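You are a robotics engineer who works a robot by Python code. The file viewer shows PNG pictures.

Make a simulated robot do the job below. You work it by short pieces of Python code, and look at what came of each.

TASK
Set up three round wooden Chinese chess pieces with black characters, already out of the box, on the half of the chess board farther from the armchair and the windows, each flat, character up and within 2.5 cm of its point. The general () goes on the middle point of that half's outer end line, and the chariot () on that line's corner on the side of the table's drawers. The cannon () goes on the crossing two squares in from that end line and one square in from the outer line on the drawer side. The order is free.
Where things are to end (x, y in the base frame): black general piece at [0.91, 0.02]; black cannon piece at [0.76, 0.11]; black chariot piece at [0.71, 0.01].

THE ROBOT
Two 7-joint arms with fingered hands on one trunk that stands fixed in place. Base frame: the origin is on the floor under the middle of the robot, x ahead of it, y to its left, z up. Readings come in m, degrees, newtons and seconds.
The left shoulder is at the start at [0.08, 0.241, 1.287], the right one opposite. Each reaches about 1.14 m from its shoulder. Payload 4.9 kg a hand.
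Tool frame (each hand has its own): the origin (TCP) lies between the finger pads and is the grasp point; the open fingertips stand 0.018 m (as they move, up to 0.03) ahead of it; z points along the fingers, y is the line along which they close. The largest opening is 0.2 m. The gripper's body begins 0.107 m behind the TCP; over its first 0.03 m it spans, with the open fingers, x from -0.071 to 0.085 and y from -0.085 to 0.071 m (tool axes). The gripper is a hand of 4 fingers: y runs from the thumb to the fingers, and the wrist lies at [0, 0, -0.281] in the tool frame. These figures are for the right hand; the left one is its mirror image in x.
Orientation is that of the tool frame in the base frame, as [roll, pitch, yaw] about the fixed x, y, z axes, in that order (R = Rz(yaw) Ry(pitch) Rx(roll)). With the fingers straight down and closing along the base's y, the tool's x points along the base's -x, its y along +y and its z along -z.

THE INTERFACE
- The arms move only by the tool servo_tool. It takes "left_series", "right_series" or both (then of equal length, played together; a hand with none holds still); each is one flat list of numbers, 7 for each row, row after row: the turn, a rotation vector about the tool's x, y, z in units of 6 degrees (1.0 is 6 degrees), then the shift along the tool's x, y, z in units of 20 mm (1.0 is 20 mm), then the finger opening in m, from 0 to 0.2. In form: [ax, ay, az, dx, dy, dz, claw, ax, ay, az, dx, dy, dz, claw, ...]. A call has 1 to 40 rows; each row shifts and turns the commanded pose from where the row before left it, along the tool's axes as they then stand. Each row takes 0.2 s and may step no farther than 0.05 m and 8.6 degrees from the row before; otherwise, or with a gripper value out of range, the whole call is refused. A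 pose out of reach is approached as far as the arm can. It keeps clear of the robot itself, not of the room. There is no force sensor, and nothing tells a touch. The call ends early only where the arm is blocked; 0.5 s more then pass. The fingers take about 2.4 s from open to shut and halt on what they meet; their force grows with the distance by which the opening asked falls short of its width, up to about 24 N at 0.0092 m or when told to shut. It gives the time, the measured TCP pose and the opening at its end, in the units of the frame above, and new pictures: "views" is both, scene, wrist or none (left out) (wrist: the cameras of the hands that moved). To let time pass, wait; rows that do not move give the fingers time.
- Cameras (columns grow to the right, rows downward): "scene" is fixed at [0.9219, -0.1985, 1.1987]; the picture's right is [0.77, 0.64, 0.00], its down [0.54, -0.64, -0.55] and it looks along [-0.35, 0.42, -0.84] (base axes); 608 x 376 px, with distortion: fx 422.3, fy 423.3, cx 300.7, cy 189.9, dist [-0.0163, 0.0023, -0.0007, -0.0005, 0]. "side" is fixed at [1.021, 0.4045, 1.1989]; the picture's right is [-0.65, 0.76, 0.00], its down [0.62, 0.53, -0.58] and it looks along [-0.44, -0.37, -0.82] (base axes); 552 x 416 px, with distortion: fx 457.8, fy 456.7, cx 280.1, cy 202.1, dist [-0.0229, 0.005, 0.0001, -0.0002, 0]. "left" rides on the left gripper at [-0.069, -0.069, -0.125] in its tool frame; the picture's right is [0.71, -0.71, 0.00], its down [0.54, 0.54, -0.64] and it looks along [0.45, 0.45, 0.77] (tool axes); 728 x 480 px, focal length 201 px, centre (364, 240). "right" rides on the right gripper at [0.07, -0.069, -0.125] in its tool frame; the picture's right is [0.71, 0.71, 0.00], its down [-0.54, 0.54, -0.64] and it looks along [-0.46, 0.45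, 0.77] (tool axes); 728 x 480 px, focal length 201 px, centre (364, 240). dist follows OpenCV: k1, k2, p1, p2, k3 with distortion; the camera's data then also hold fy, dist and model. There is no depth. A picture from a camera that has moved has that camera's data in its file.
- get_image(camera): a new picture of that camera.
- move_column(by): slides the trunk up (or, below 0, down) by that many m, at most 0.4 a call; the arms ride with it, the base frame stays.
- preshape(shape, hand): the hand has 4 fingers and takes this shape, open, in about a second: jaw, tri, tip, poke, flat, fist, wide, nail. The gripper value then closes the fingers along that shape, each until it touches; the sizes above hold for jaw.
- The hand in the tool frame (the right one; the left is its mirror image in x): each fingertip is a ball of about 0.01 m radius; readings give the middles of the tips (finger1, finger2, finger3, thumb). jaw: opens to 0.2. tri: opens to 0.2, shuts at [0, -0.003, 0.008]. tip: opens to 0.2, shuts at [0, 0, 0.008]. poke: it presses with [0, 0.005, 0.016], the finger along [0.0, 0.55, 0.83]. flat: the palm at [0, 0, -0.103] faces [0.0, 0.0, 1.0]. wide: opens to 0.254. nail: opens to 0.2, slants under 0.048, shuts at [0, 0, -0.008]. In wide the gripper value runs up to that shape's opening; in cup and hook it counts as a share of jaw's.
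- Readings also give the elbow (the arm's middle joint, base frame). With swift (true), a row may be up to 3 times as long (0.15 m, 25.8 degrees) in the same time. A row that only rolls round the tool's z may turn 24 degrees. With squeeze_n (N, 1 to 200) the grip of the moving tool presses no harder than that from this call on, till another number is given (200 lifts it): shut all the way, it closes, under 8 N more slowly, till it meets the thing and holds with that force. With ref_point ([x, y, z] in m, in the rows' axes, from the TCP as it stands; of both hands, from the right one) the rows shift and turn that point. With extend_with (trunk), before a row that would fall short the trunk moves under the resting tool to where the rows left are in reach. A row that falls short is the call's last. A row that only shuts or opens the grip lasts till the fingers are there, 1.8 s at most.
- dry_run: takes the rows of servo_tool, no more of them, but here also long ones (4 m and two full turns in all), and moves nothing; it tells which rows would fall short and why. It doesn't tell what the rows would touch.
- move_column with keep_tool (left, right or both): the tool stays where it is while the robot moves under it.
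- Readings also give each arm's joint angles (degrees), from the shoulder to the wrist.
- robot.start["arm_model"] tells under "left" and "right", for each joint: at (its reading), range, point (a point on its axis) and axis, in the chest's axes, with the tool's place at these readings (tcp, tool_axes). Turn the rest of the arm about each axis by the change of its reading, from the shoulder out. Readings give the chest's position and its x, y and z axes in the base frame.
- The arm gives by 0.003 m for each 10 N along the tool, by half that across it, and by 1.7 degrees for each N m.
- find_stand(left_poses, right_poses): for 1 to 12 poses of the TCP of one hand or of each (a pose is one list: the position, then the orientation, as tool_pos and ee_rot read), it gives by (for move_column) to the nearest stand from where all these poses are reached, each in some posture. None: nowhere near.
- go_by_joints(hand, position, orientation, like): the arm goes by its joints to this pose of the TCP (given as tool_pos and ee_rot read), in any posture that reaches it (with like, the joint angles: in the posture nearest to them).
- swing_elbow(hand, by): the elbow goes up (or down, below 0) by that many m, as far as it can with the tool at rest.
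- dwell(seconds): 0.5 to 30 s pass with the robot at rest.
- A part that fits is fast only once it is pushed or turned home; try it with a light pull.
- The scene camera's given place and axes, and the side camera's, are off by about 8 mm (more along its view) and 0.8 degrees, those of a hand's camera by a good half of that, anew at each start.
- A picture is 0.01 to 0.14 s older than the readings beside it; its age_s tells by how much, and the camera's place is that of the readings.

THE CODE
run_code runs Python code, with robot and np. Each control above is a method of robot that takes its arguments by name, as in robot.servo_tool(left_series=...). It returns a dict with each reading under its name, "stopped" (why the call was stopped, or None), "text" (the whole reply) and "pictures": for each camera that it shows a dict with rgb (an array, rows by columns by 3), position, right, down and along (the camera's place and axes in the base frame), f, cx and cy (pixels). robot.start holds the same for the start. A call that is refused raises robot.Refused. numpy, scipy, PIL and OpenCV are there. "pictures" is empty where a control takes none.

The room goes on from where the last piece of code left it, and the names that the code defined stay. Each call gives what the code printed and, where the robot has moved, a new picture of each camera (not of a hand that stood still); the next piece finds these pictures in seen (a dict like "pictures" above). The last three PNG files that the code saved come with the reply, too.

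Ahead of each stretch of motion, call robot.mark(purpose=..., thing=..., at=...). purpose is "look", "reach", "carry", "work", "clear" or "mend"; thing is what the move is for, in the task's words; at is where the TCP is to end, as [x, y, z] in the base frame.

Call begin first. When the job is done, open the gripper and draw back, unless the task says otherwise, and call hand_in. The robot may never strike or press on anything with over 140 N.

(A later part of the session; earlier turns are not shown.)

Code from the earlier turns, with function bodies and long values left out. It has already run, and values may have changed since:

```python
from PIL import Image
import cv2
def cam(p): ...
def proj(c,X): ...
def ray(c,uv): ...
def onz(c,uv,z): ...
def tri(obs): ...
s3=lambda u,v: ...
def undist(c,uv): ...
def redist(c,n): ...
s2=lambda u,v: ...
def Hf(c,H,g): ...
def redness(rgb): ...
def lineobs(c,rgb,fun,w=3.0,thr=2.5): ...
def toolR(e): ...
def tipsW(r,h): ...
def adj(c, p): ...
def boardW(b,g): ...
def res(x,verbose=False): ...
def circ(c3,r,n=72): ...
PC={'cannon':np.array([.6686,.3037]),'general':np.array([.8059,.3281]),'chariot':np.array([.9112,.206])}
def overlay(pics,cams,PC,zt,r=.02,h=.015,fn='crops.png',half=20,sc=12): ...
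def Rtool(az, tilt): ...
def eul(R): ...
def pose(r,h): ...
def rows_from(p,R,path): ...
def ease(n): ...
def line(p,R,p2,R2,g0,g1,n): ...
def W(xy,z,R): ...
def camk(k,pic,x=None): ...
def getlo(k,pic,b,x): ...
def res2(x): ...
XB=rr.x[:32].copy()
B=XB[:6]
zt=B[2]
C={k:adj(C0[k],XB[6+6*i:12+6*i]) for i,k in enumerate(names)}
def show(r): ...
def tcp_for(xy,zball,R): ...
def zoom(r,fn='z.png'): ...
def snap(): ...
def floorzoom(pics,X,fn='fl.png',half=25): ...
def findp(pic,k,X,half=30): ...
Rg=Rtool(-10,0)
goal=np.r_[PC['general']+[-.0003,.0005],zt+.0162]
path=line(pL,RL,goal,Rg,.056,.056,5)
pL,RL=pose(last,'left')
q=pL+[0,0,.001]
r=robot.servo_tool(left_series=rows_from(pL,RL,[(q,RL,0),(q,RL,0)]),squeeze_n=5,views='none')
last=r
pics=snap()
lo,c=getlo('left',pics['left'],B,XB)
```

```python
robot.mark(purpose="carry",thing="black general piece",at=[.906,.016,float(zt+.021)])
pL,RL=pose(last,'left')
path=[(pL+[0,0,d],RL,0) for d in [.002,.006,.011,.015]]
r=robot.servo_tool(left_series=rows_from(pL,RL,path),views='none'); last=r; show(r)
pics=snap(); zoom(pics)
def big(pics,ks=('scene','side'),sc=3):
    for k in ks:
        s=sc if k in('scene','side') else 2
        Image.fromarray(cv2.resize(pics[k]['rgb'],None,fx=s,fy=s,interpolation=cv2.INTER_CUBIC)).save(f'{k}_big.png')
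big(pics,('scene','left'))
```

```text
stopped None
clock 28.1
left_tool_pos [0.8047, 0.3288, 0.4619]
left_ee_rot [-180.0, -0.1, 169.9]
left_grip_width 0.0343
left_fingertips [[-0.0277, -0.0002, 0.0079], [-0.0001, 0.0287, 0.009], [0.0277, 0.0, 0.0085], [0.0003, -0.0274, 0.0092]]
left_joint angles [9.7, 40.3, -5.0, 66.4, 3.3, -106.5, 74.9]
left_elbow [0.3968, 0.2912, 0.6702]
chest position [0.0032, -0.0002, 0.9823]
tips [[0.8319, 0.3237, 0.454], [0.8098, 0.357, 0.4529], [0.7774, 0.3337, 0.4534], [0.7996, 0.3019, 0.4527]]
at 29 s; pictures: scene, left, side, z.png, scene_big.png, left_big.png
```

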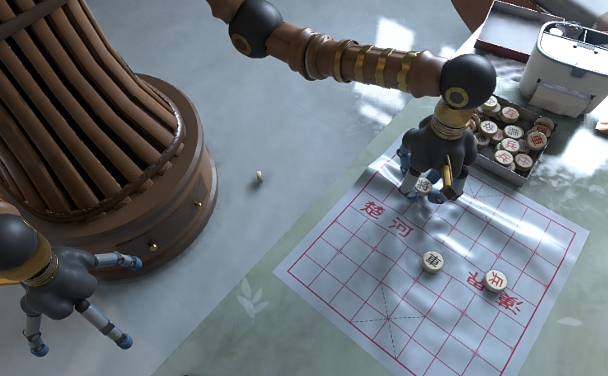

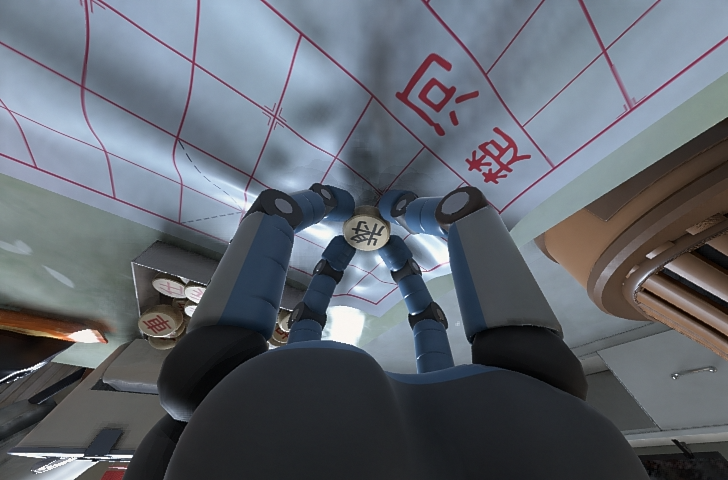

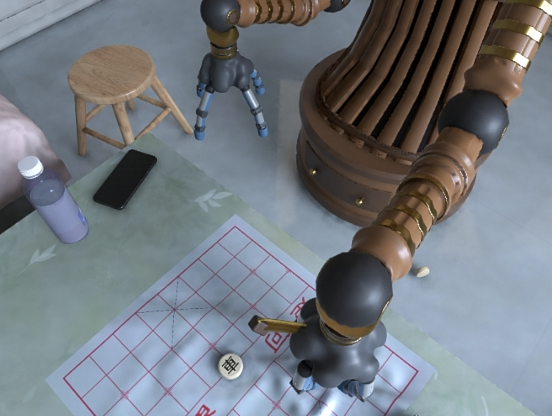

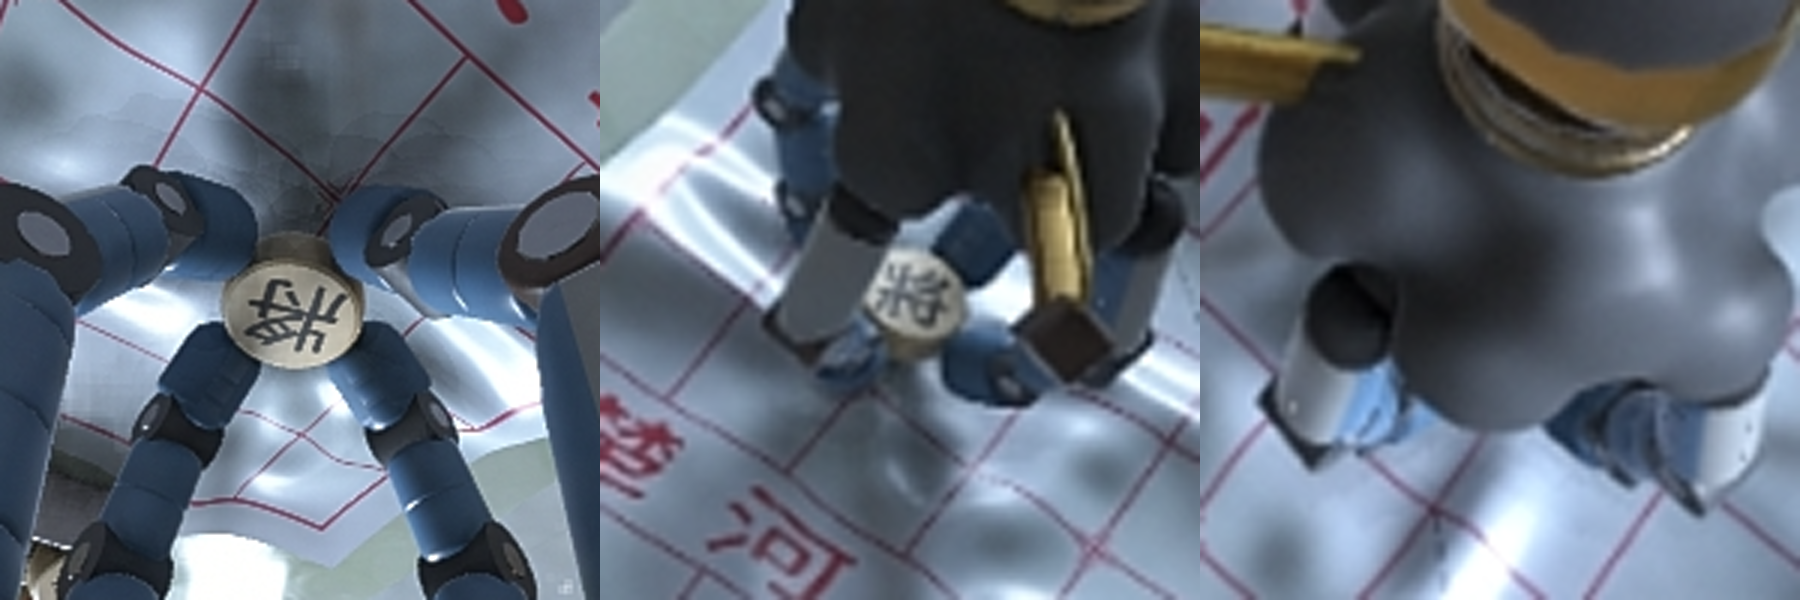

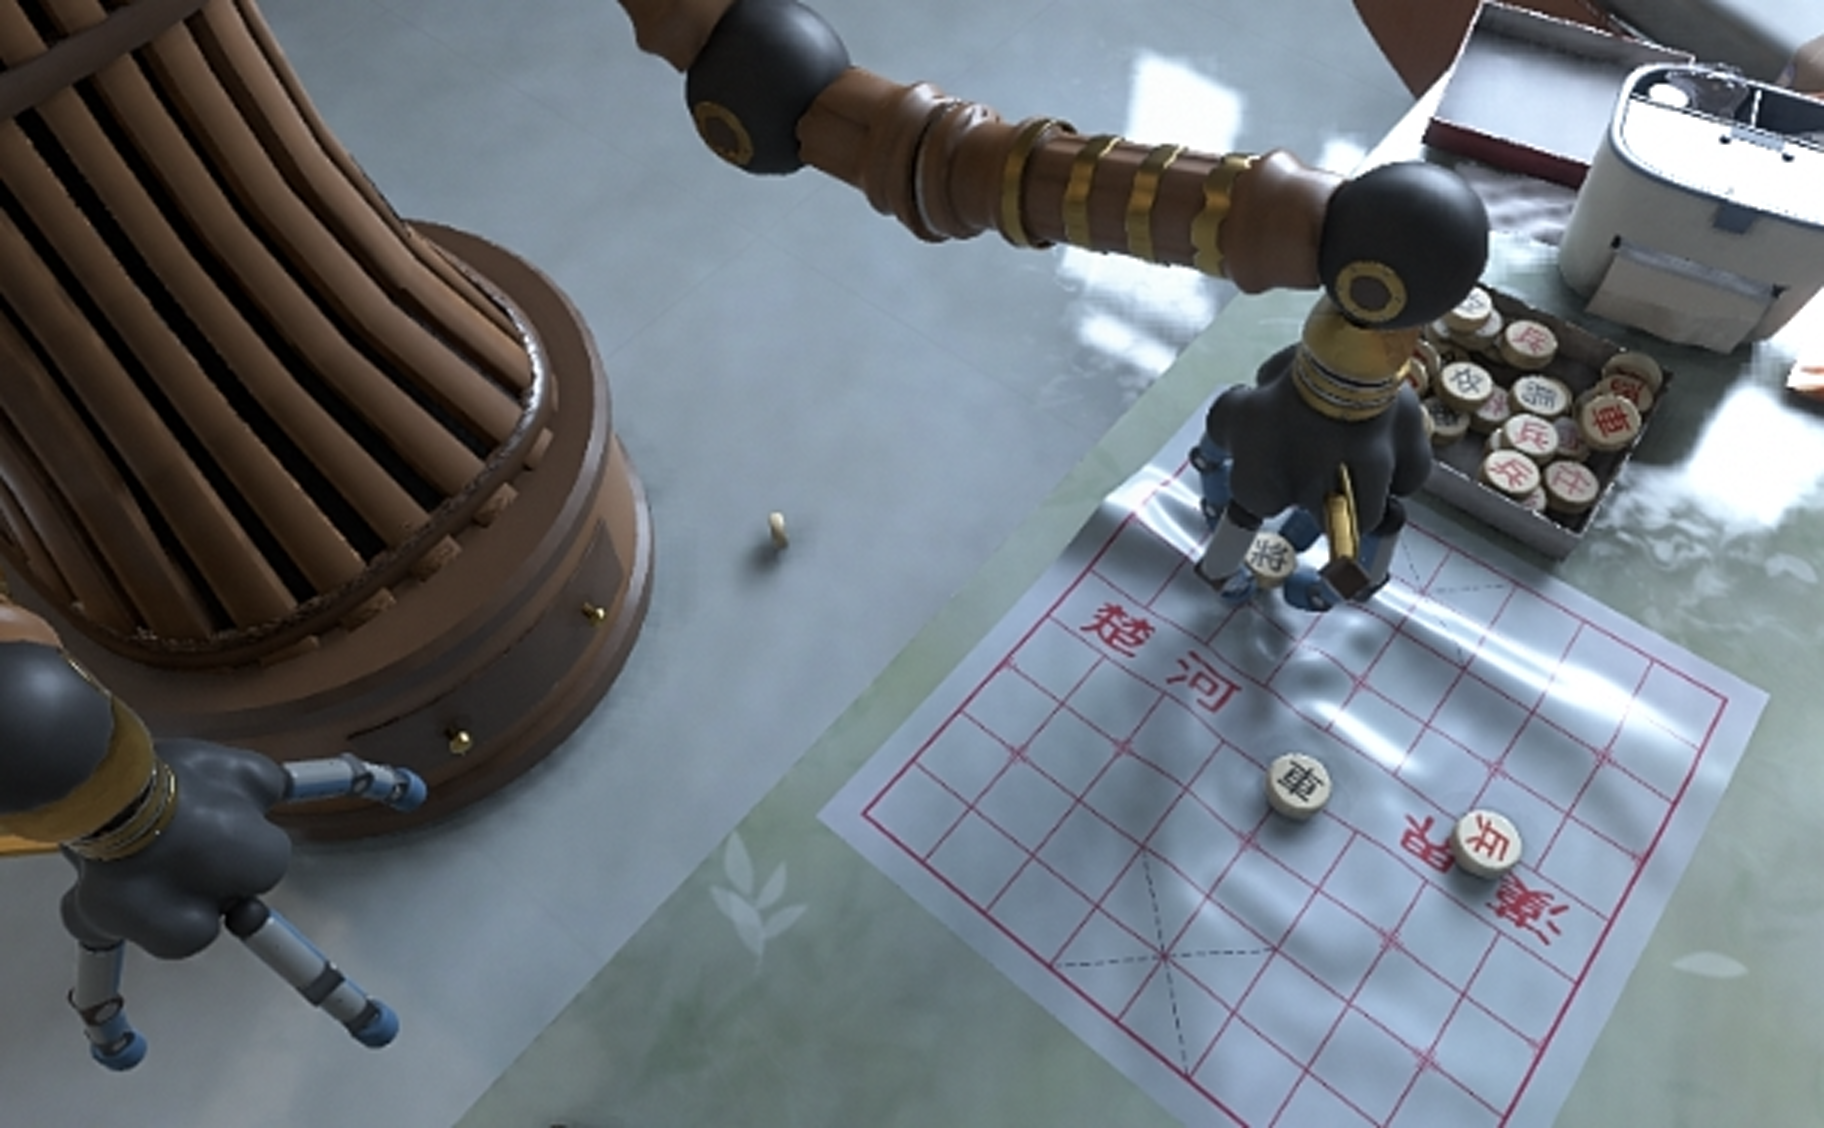

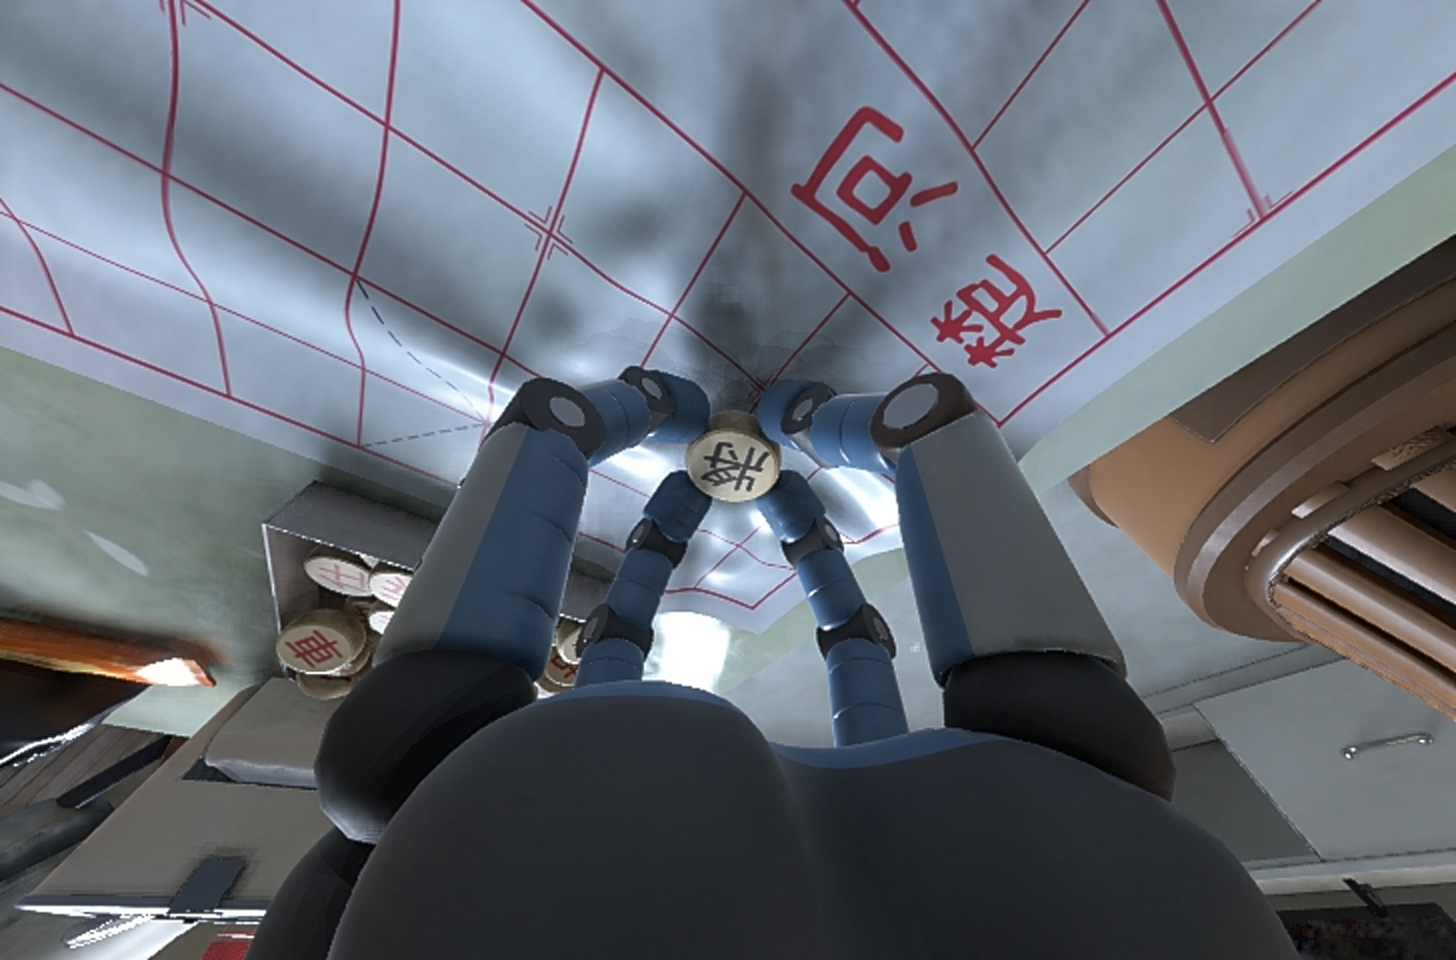

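```python
prev=pics
pL,RL=pose(last,'left')
path=[(pL+[0,0,d],RL,0) for d in [.004,.011,.018,.022]]
r=robot.servo_tool(left_series=rows_from(pL,RL,path),views='none'); last=r; show(r)
pics=snap(); zoom(pics)
big(pics,('scene','left'))
```

```text
stopped None
clock 29.6
left_tool_pos [0.8056, 0.3314, 0.4839]
left_ee_rot [179.9, -0.1, 169.9]
left_grip_width 0.0343
left_fingertips [[-0.0277, -0.0002, 0.0079], [-0.0001, 0.0287, 0.009], [0.0277, 0.0, 0.0085], [0.0003, -0.0274, 0.0092]]
left_joint angles [9.7, 41.1, -4.8, 68.1, 3.3, -108.9, 74.8]
left_elbow [0.4013, 0.2921, 0.6693]
chest position [0.0032, -0.0002, 0.9823]
tips [[0.8328, 0.3264, 0.476], [0.8107, 0.3597, 0.4749], [0.7783, 0.3363, 0.4754], [0.8005, 0.3045, 0.4747]]
at 30 s; pictures: scene, left, side, z.png, scene_big.png, left_big.png
```

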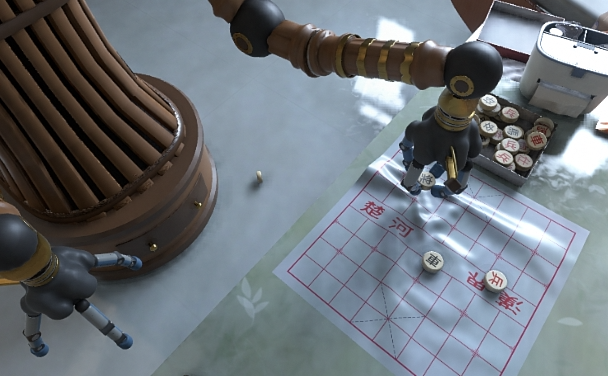

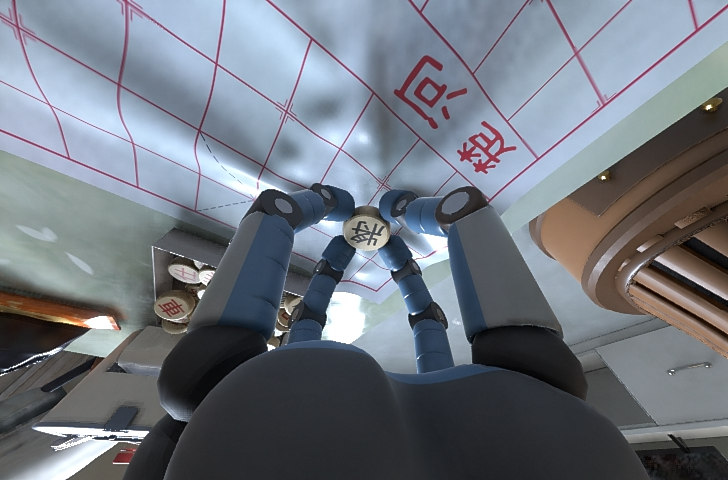

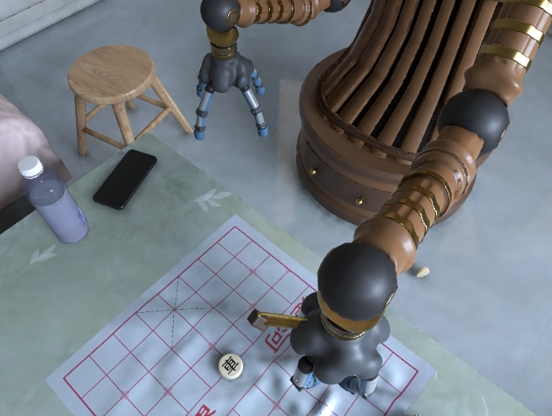

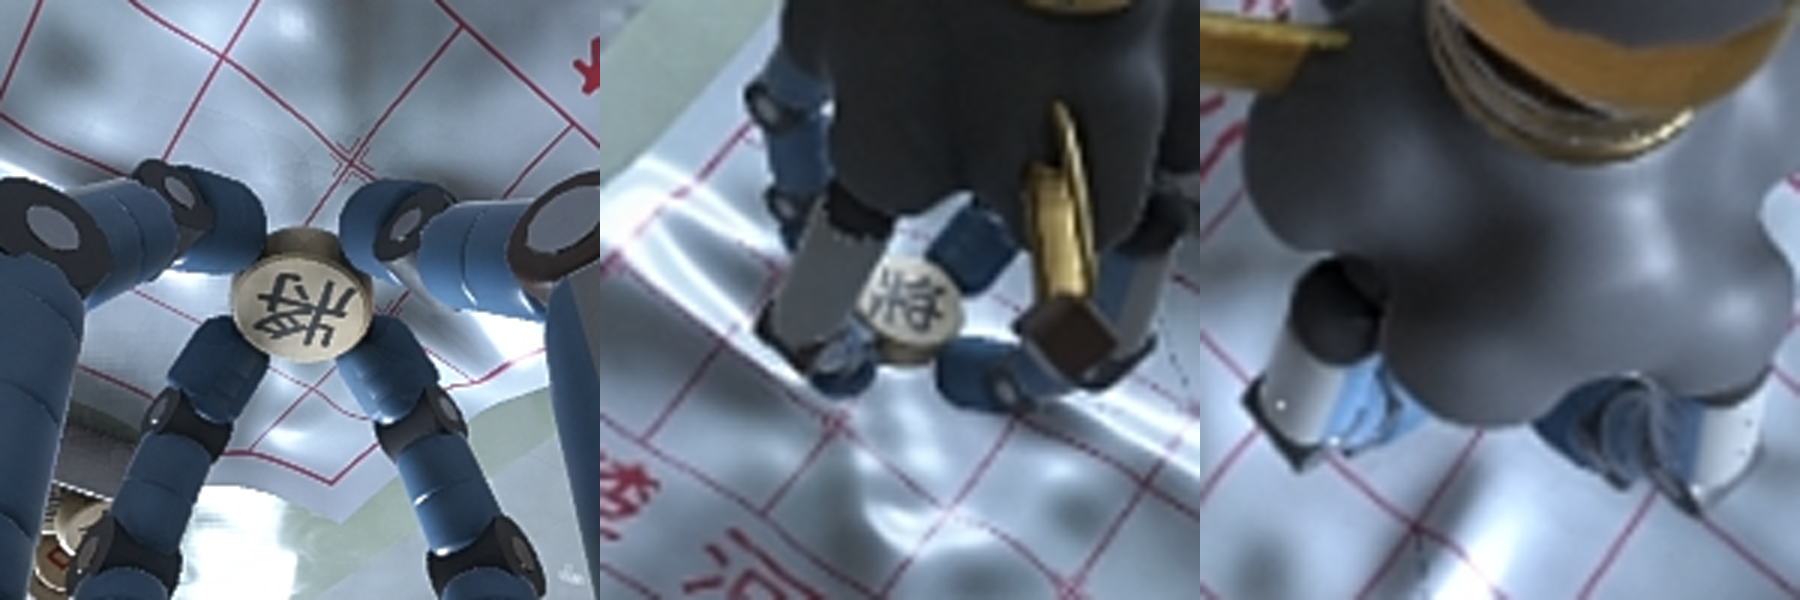

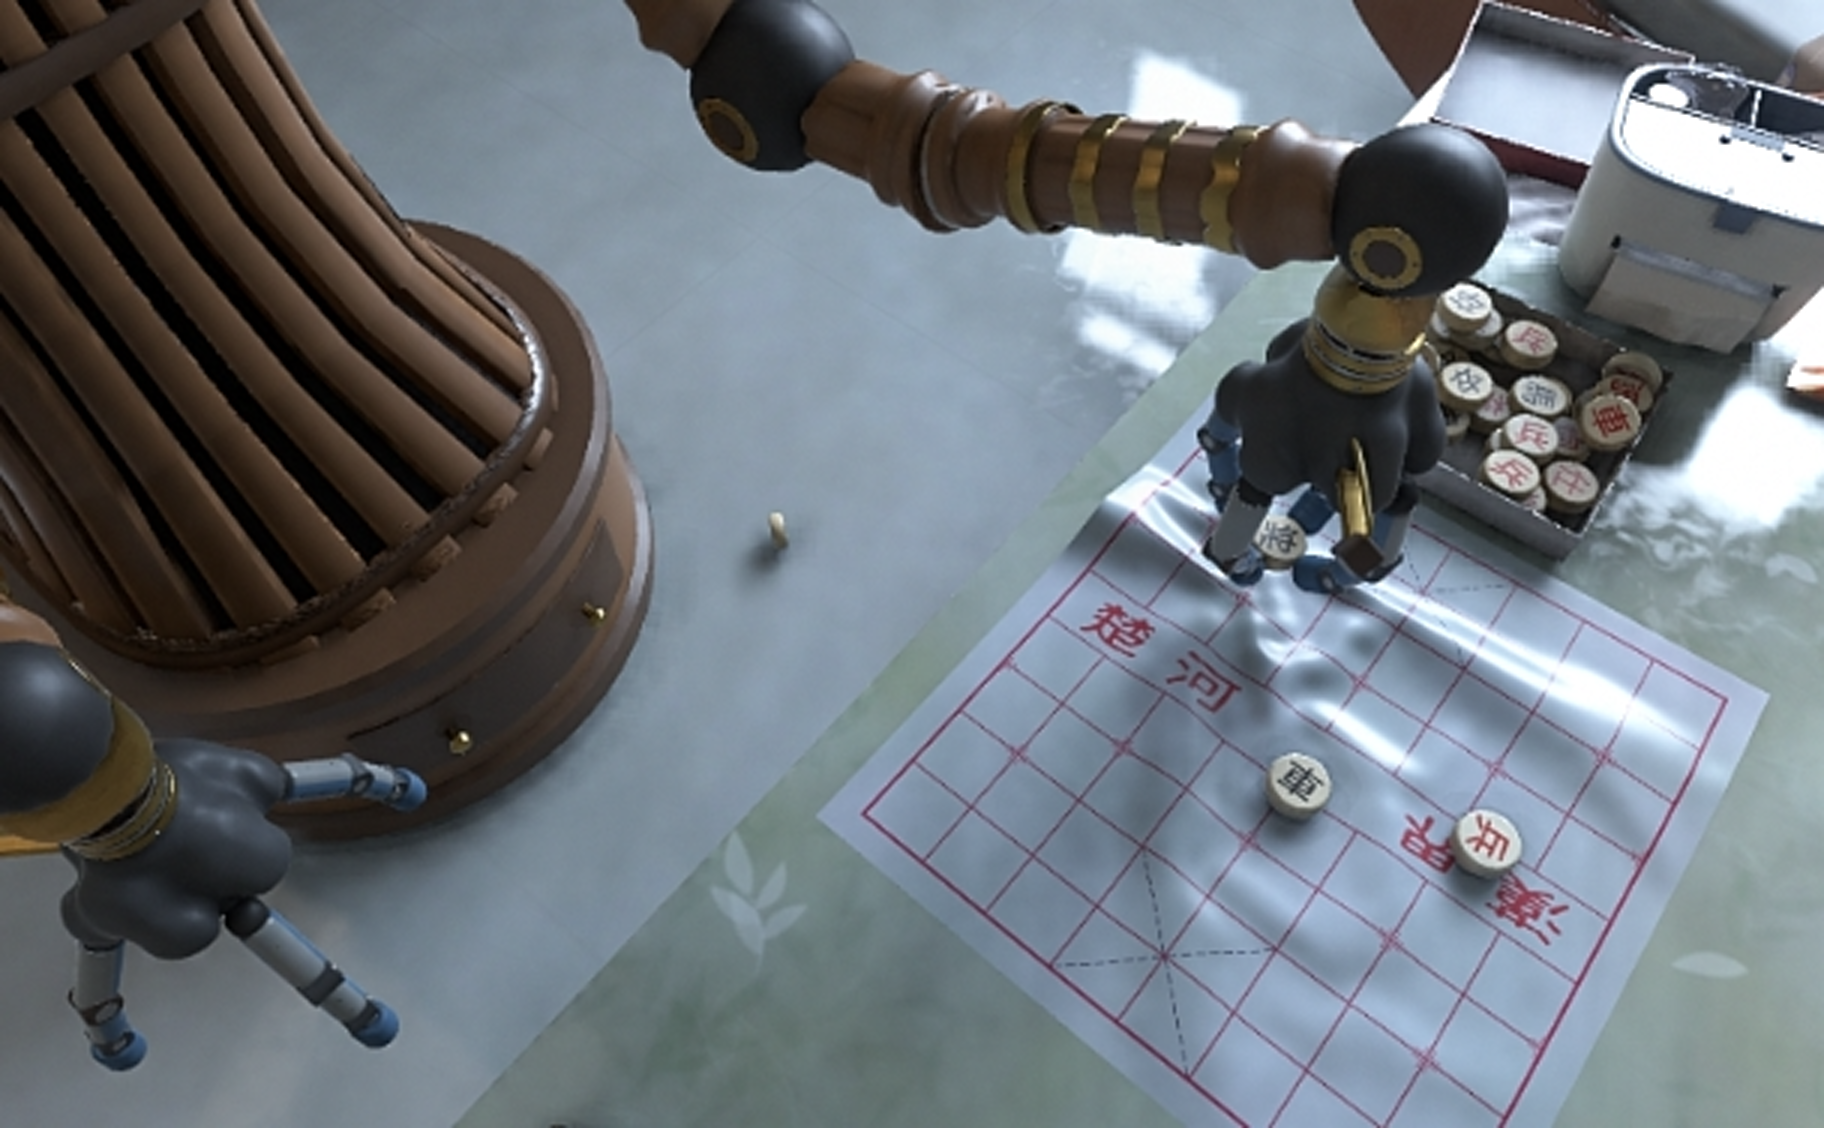

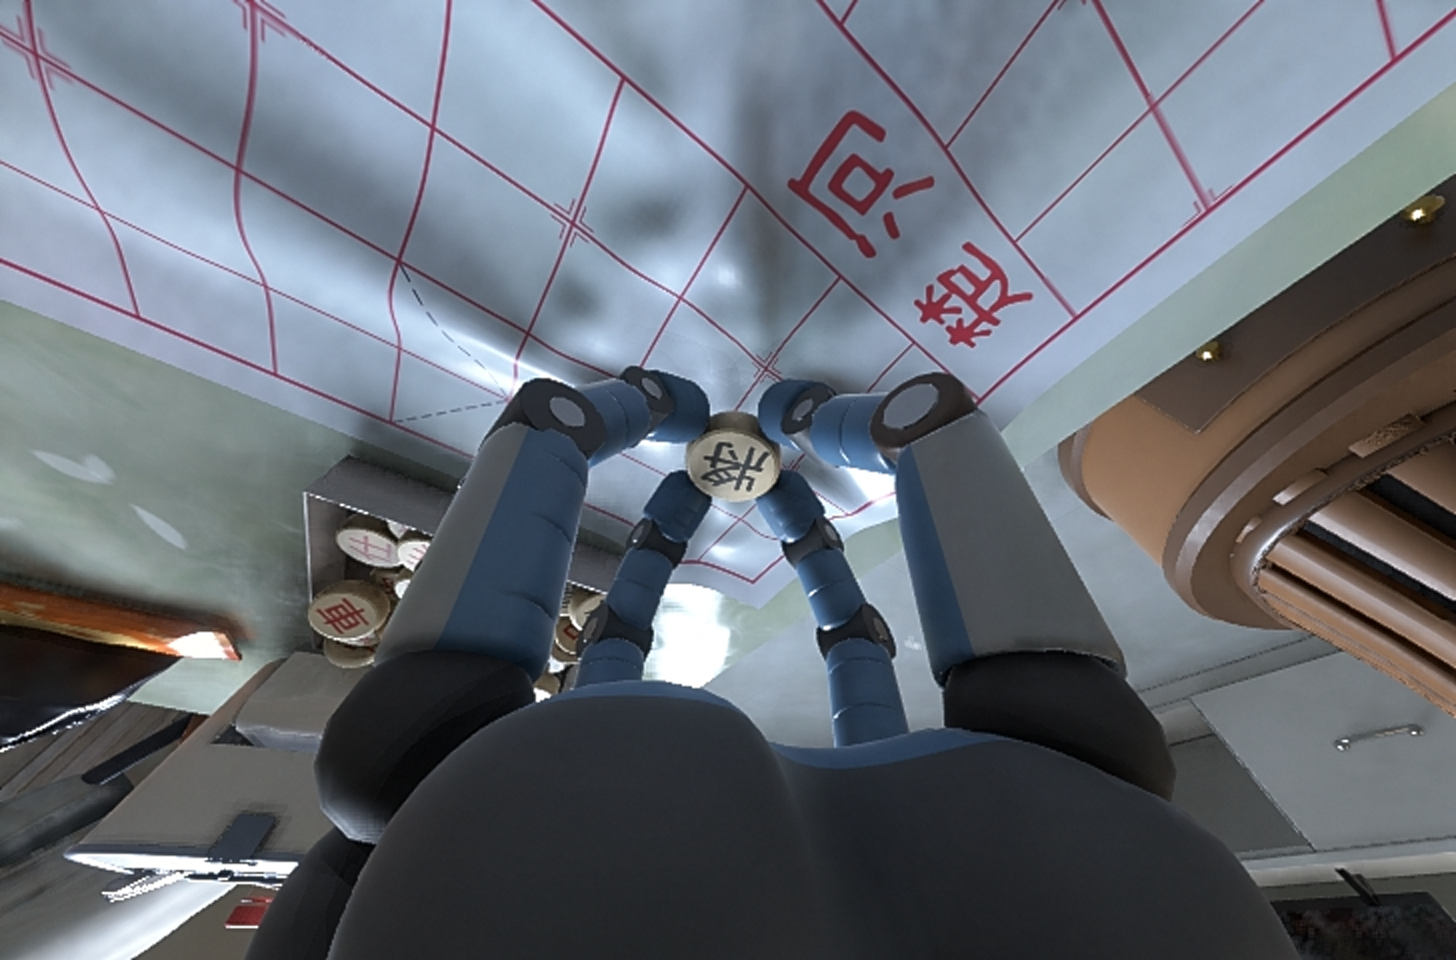

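```python
for nm,uv in [('c00',(862,814)),('c40',(1053,966)),('c12',(1014,754))]: print(nm,onz(C['scene'],s3(*uv),zt).round(4))
pL,RL=pose(last,'left')
Rp=Rtool(-15,7)
aimG=np.array([.9055,.016])
goal=np.r_[aimG,.4535+.008]-np.r_[.0085*Rp[:2,2],0]
n=14
path=line(pL,RL,goal,Rp,0,0,n)
path=[(np.r_[p[:2],pL[2]+(goal[2]-pL[2])*((i+1)/n)**3*(4-3*(i+1)/n)],R_,g) for i,(p,R_,g) in enumerate(path)]
rows=rows_from(pL,RL,path)
d=robot.dry_run(left_series=rows+rows_from(goal,Rp,[(goal-[0,0,.008],Rp,0)])); print(d['text'])
if 'every row is in reach' in d['text']:
    r=robot.servo_tool(left_series=rows,views='none'); last=r; show(r); print(goal)
    pics=snap(); zoom(pics); big(pics,('scene','side'))
```

```text
c00 [0.703  0.0163 0.4304]
c40 [0.8531 0.0156 0.4304]
c12 [0.7529 0.1105 0.4304]
every row is in reach
left fingertips at the last pose, as now bent (base frame): [[0.931, 0.007, 0.449], [0.911, 0.041, 0.445], [0.877, 0.021, 0.443], [0.897, -0.012, 0.445]]
stopped None
clock 33.5
left_tool_pos [0.9044, 0.014, 0.4605]
left_ee_rot [-179.9, 6.8, 164.9]
left_grip_width 0.0343
left_fingertips [[-0.0277, -0.0002, 0.0079], [-0.0001, 0.0287, 0.009], [0.0277, 0.0, 0.0085], [0.0003, -0.0274, 0.0092]]
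left_joint angles [-14.1, 59.6, -4.7, 29.6, 4.0, -82.1, 91.3]
left_elbow [0.4746, 0.1362, 0.7927]
chest position [0.0032, -0.0001, 0.9835]
tips [[0.9318, 0.0064, 0.4559], [0.913, 0.0414, 0.4515], [0.8788, 0.0209, 0.4488], [0.898, -0.0127, 0.4514]]
[0.90449941 0.01626811 0.4615    ]
at 33 s; pictures: scene, left, side, z.png, scene_big.png, side_big.png
```

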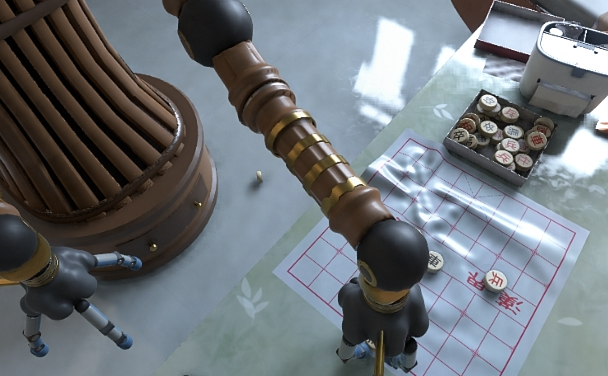

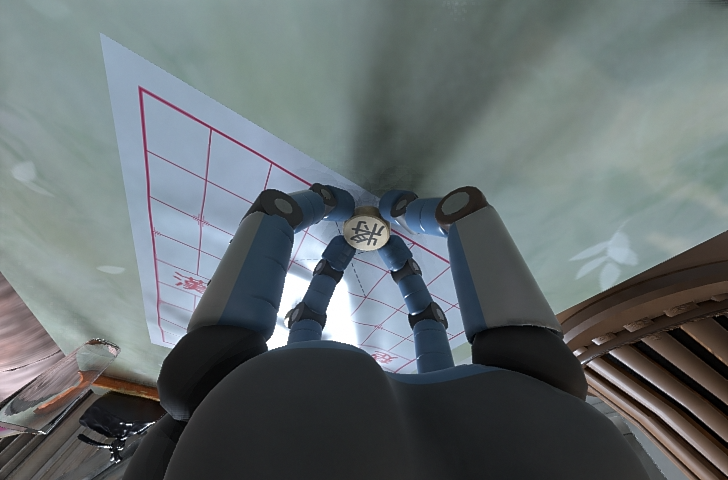

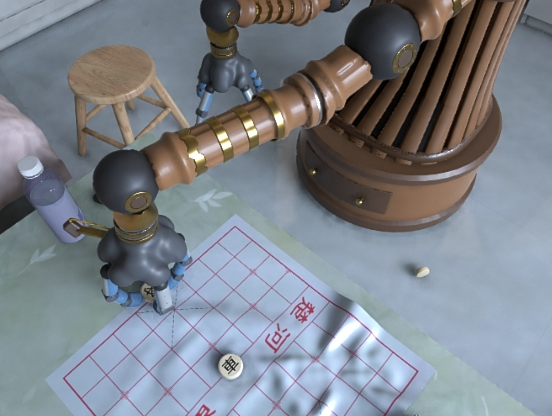

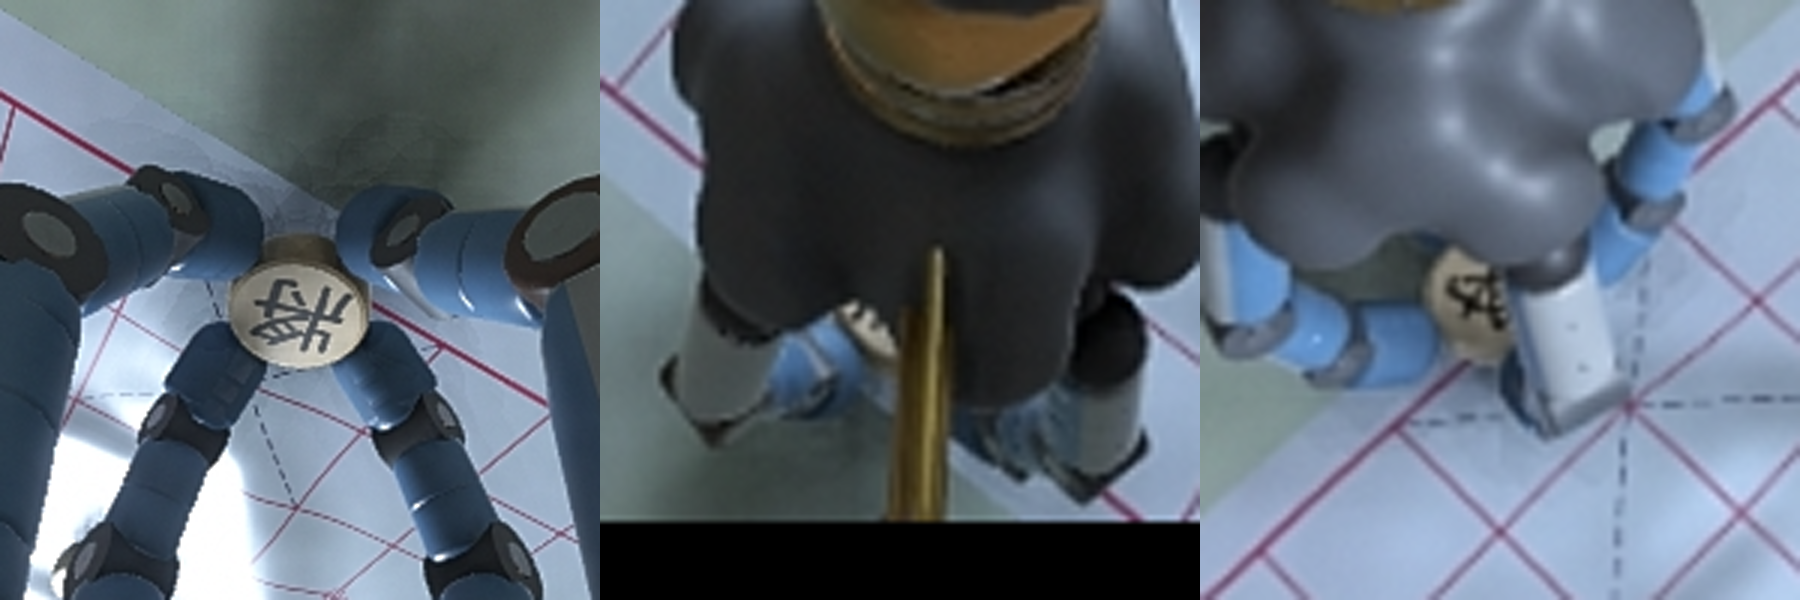

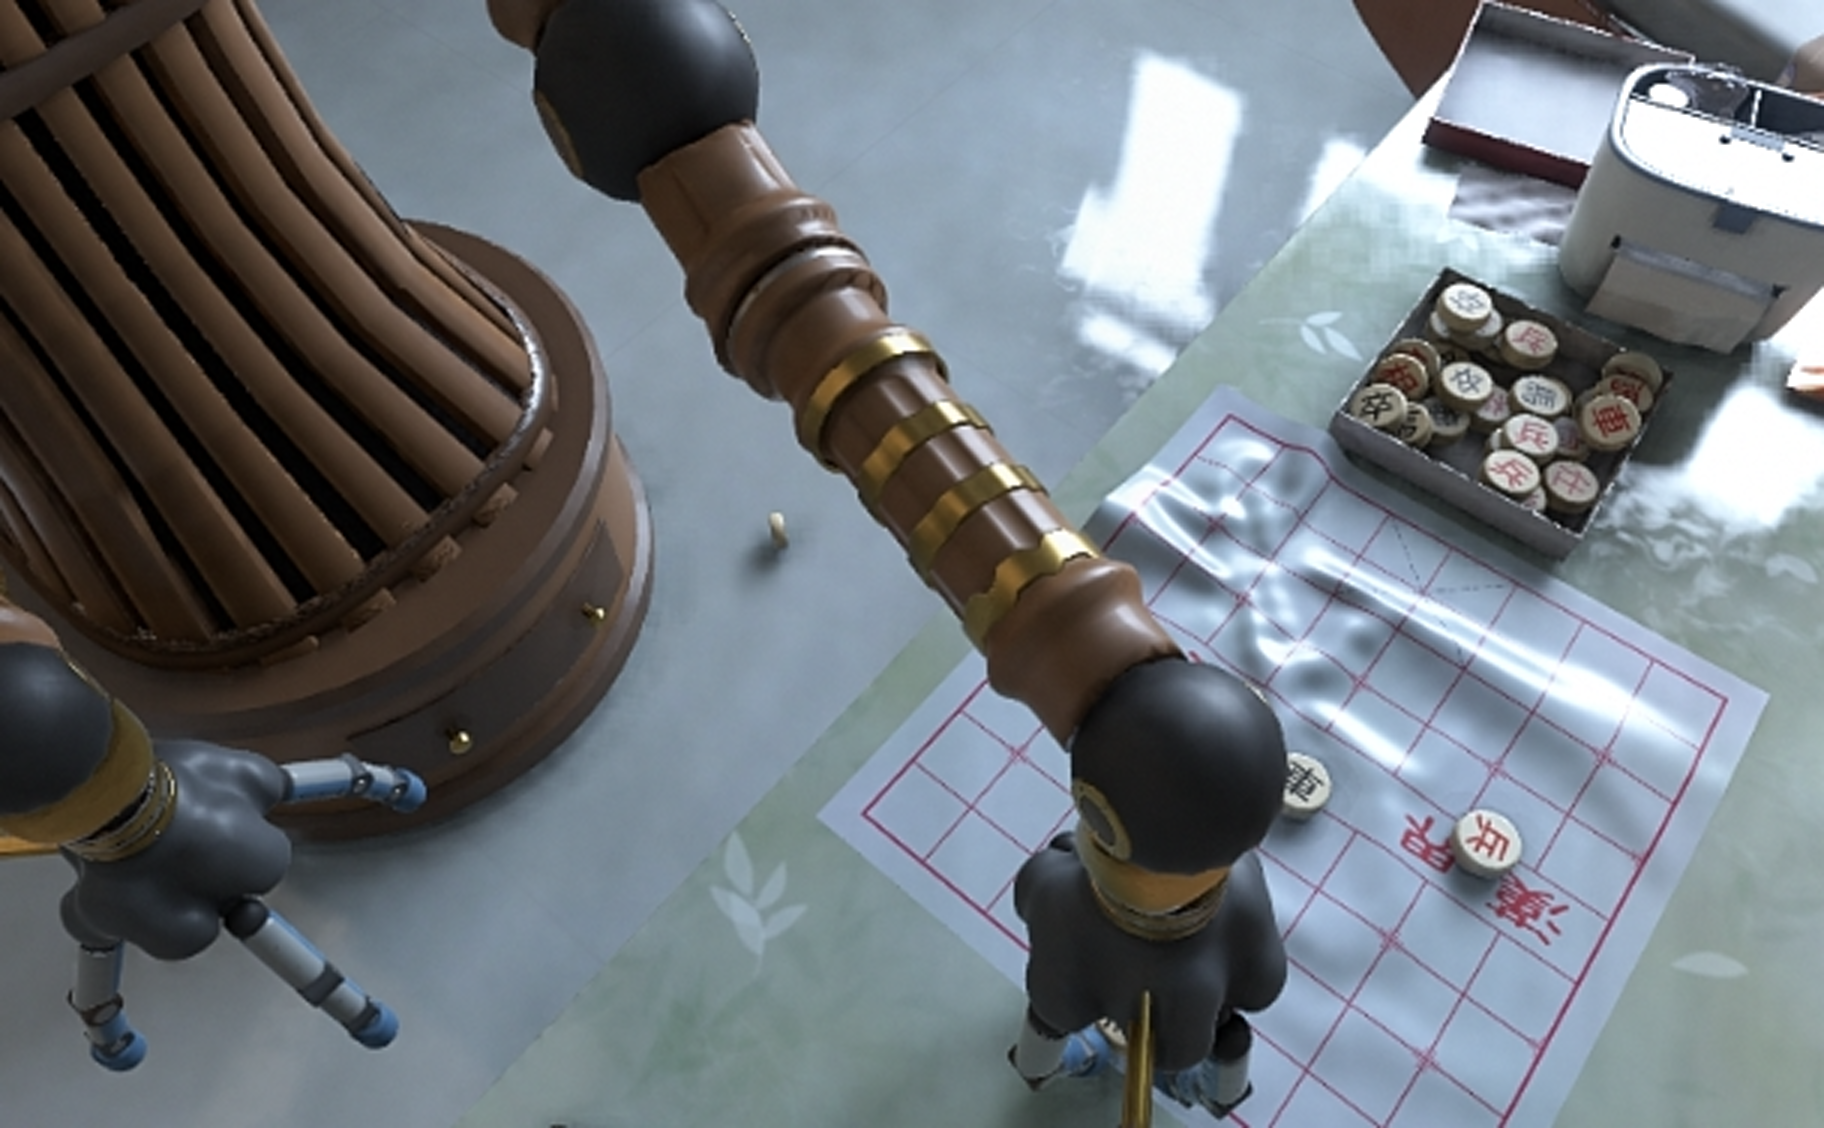

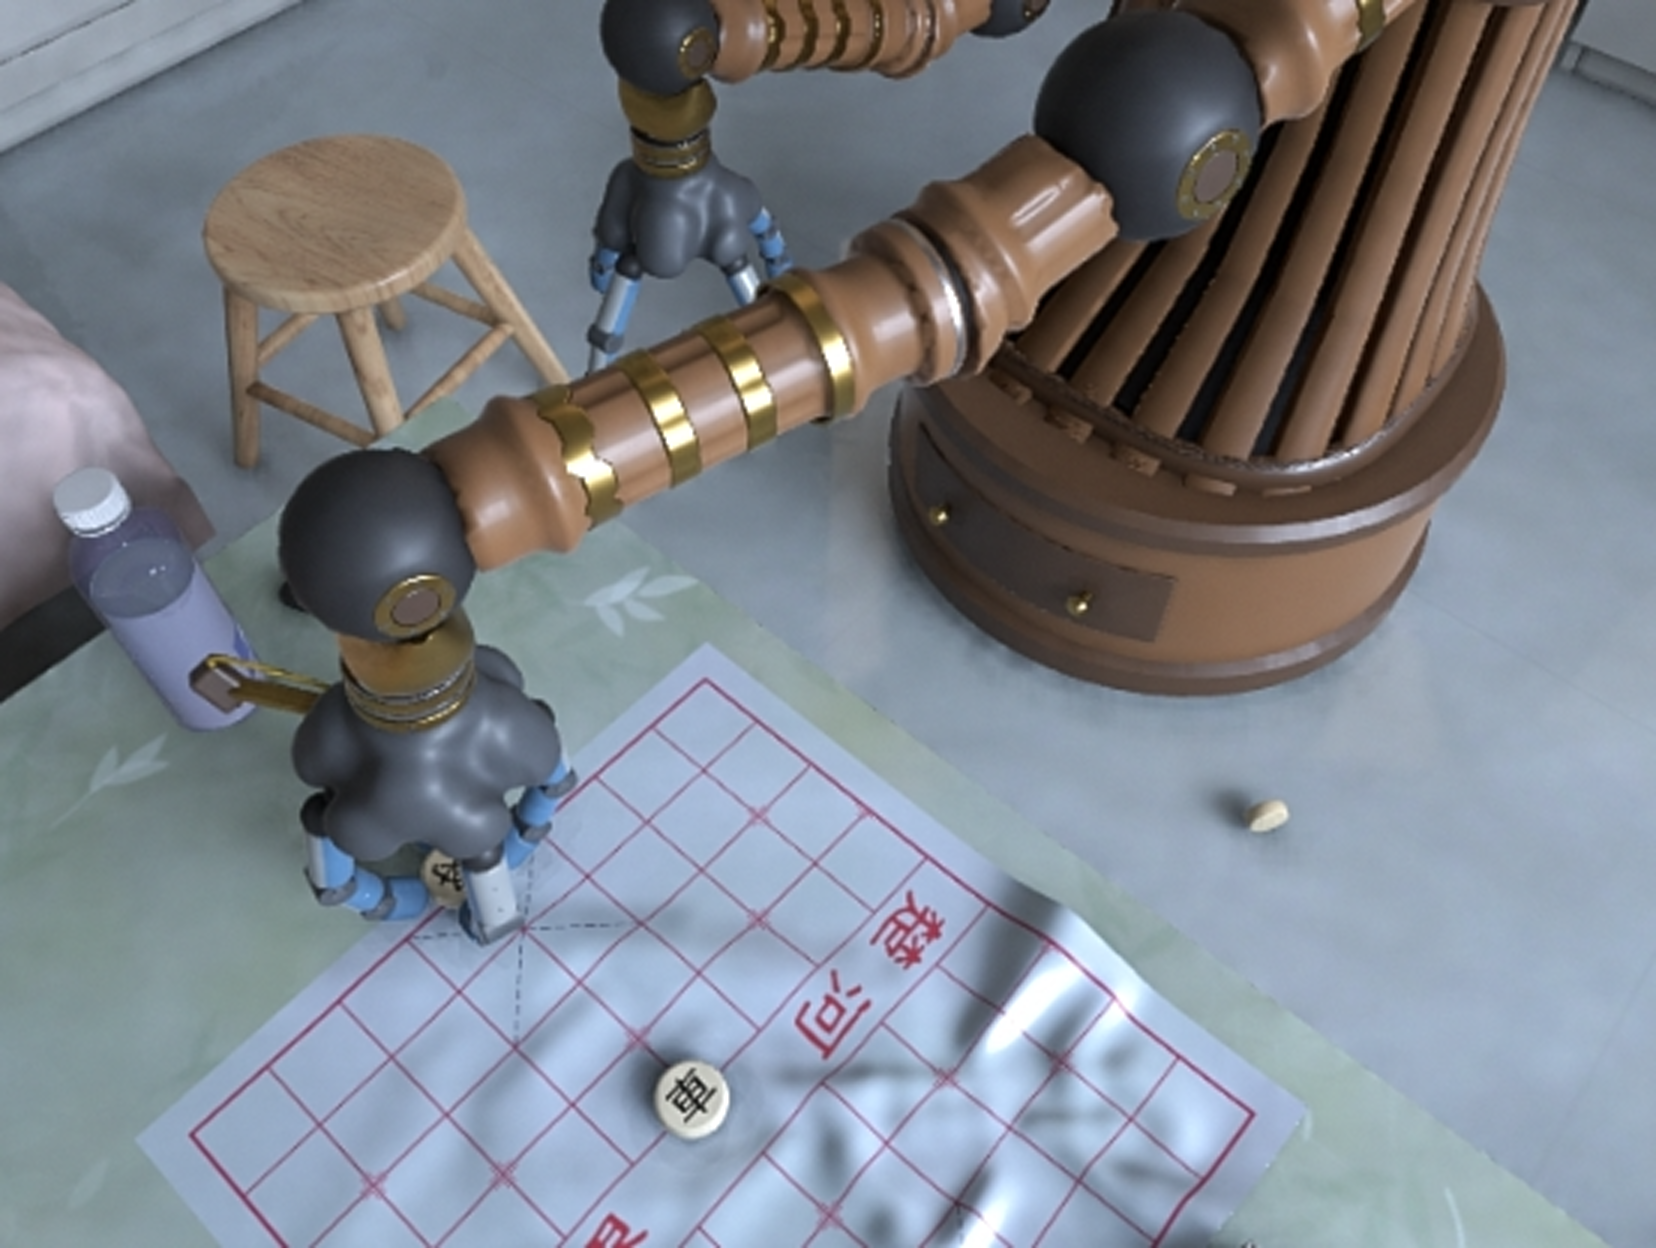

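```python
pL,RL=pose(last,'left')
q=pL+[0,.0015,-.0065]
r=robot.servo_tool(left_series=rows_from(pL,RL,[(pL+(q-pL)*.6,RL,0),(q,RL,0)]),views='none'); last=r; show(r)
robot.mark(purpose="clear",thing="black general piece",at=[float(q[0]),float(q[1]),.48])
pL,RL=pose(last,'left')
path=[(pL,RL,.048),(pL,RL,.048)]+[(pL+[0,0,d],RL,.054) for d in [.004,.012,.021,.027]]
r=robot.servo_tool(left_series=rows_from(pL,RL,path),views='none'); last=r; show(r)
pics=snap(); zoom(pics); big(pics,('left','side'))
```

```text
stopped None
clock 34.2
left_tool_pos [0.9038, 0.0173, 0.454]
left_ee_rot [-179.9, 6.8, 164.9]
left_grip_width 0.0343
left_fingertips [[-0.0277, -0.0002, 0.0079], [-0.0001, 0.0287, 0.009], [0.0277, 0.0, 0.0085], [0.0003, -0.0274, 0.0092]]
left_joint angles [-14.0, 59.7, -4.6, 28.3, 4.0, -81.1, 91.1]
left_elbow [0.4729, 0.1376, 0.7935]
chest position [0.0032, 0.0, 0.9835]
tips [[0.9312, 0.0097, 0.4494], [0.9124, 0.0447, 0.445], [0.8782, 0.0242, 0.4423], [0.8974, -0.0094, 0.4449]]
stopped None
clock 36.3
left_tool_pos [0.9024, 0.0167, 0.4834]
left_ee_rot [-179.9, 6.8, 164.9]
left_grip_width 0.0549
left_fingertips [[-0.0364, 0.0003, 0.0078], [-0.0003, 0.037, 0.0083], [0.0372, 0.0, 0.0077], [0.0005, -0.0363, 0.0074]]
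left_joint angles [-13.9, 58.5, -4.5, 34.8, 3.8, -86.3, 91.3]
left_elbow [0.4726, 0.1411, 0.7853]
chest position [0.0031, 0.0, 0.9835]
tips [[0.9383, 0.0073, 0.48], [0.9133, 0.0521, 0.4751], [0.8676, 0.0261, 0.4713], [0.8933, -0.0185, 0.4761]]
at 36 s; pictures: scene, left, side, z.png, left_big.png, side_big.png
```

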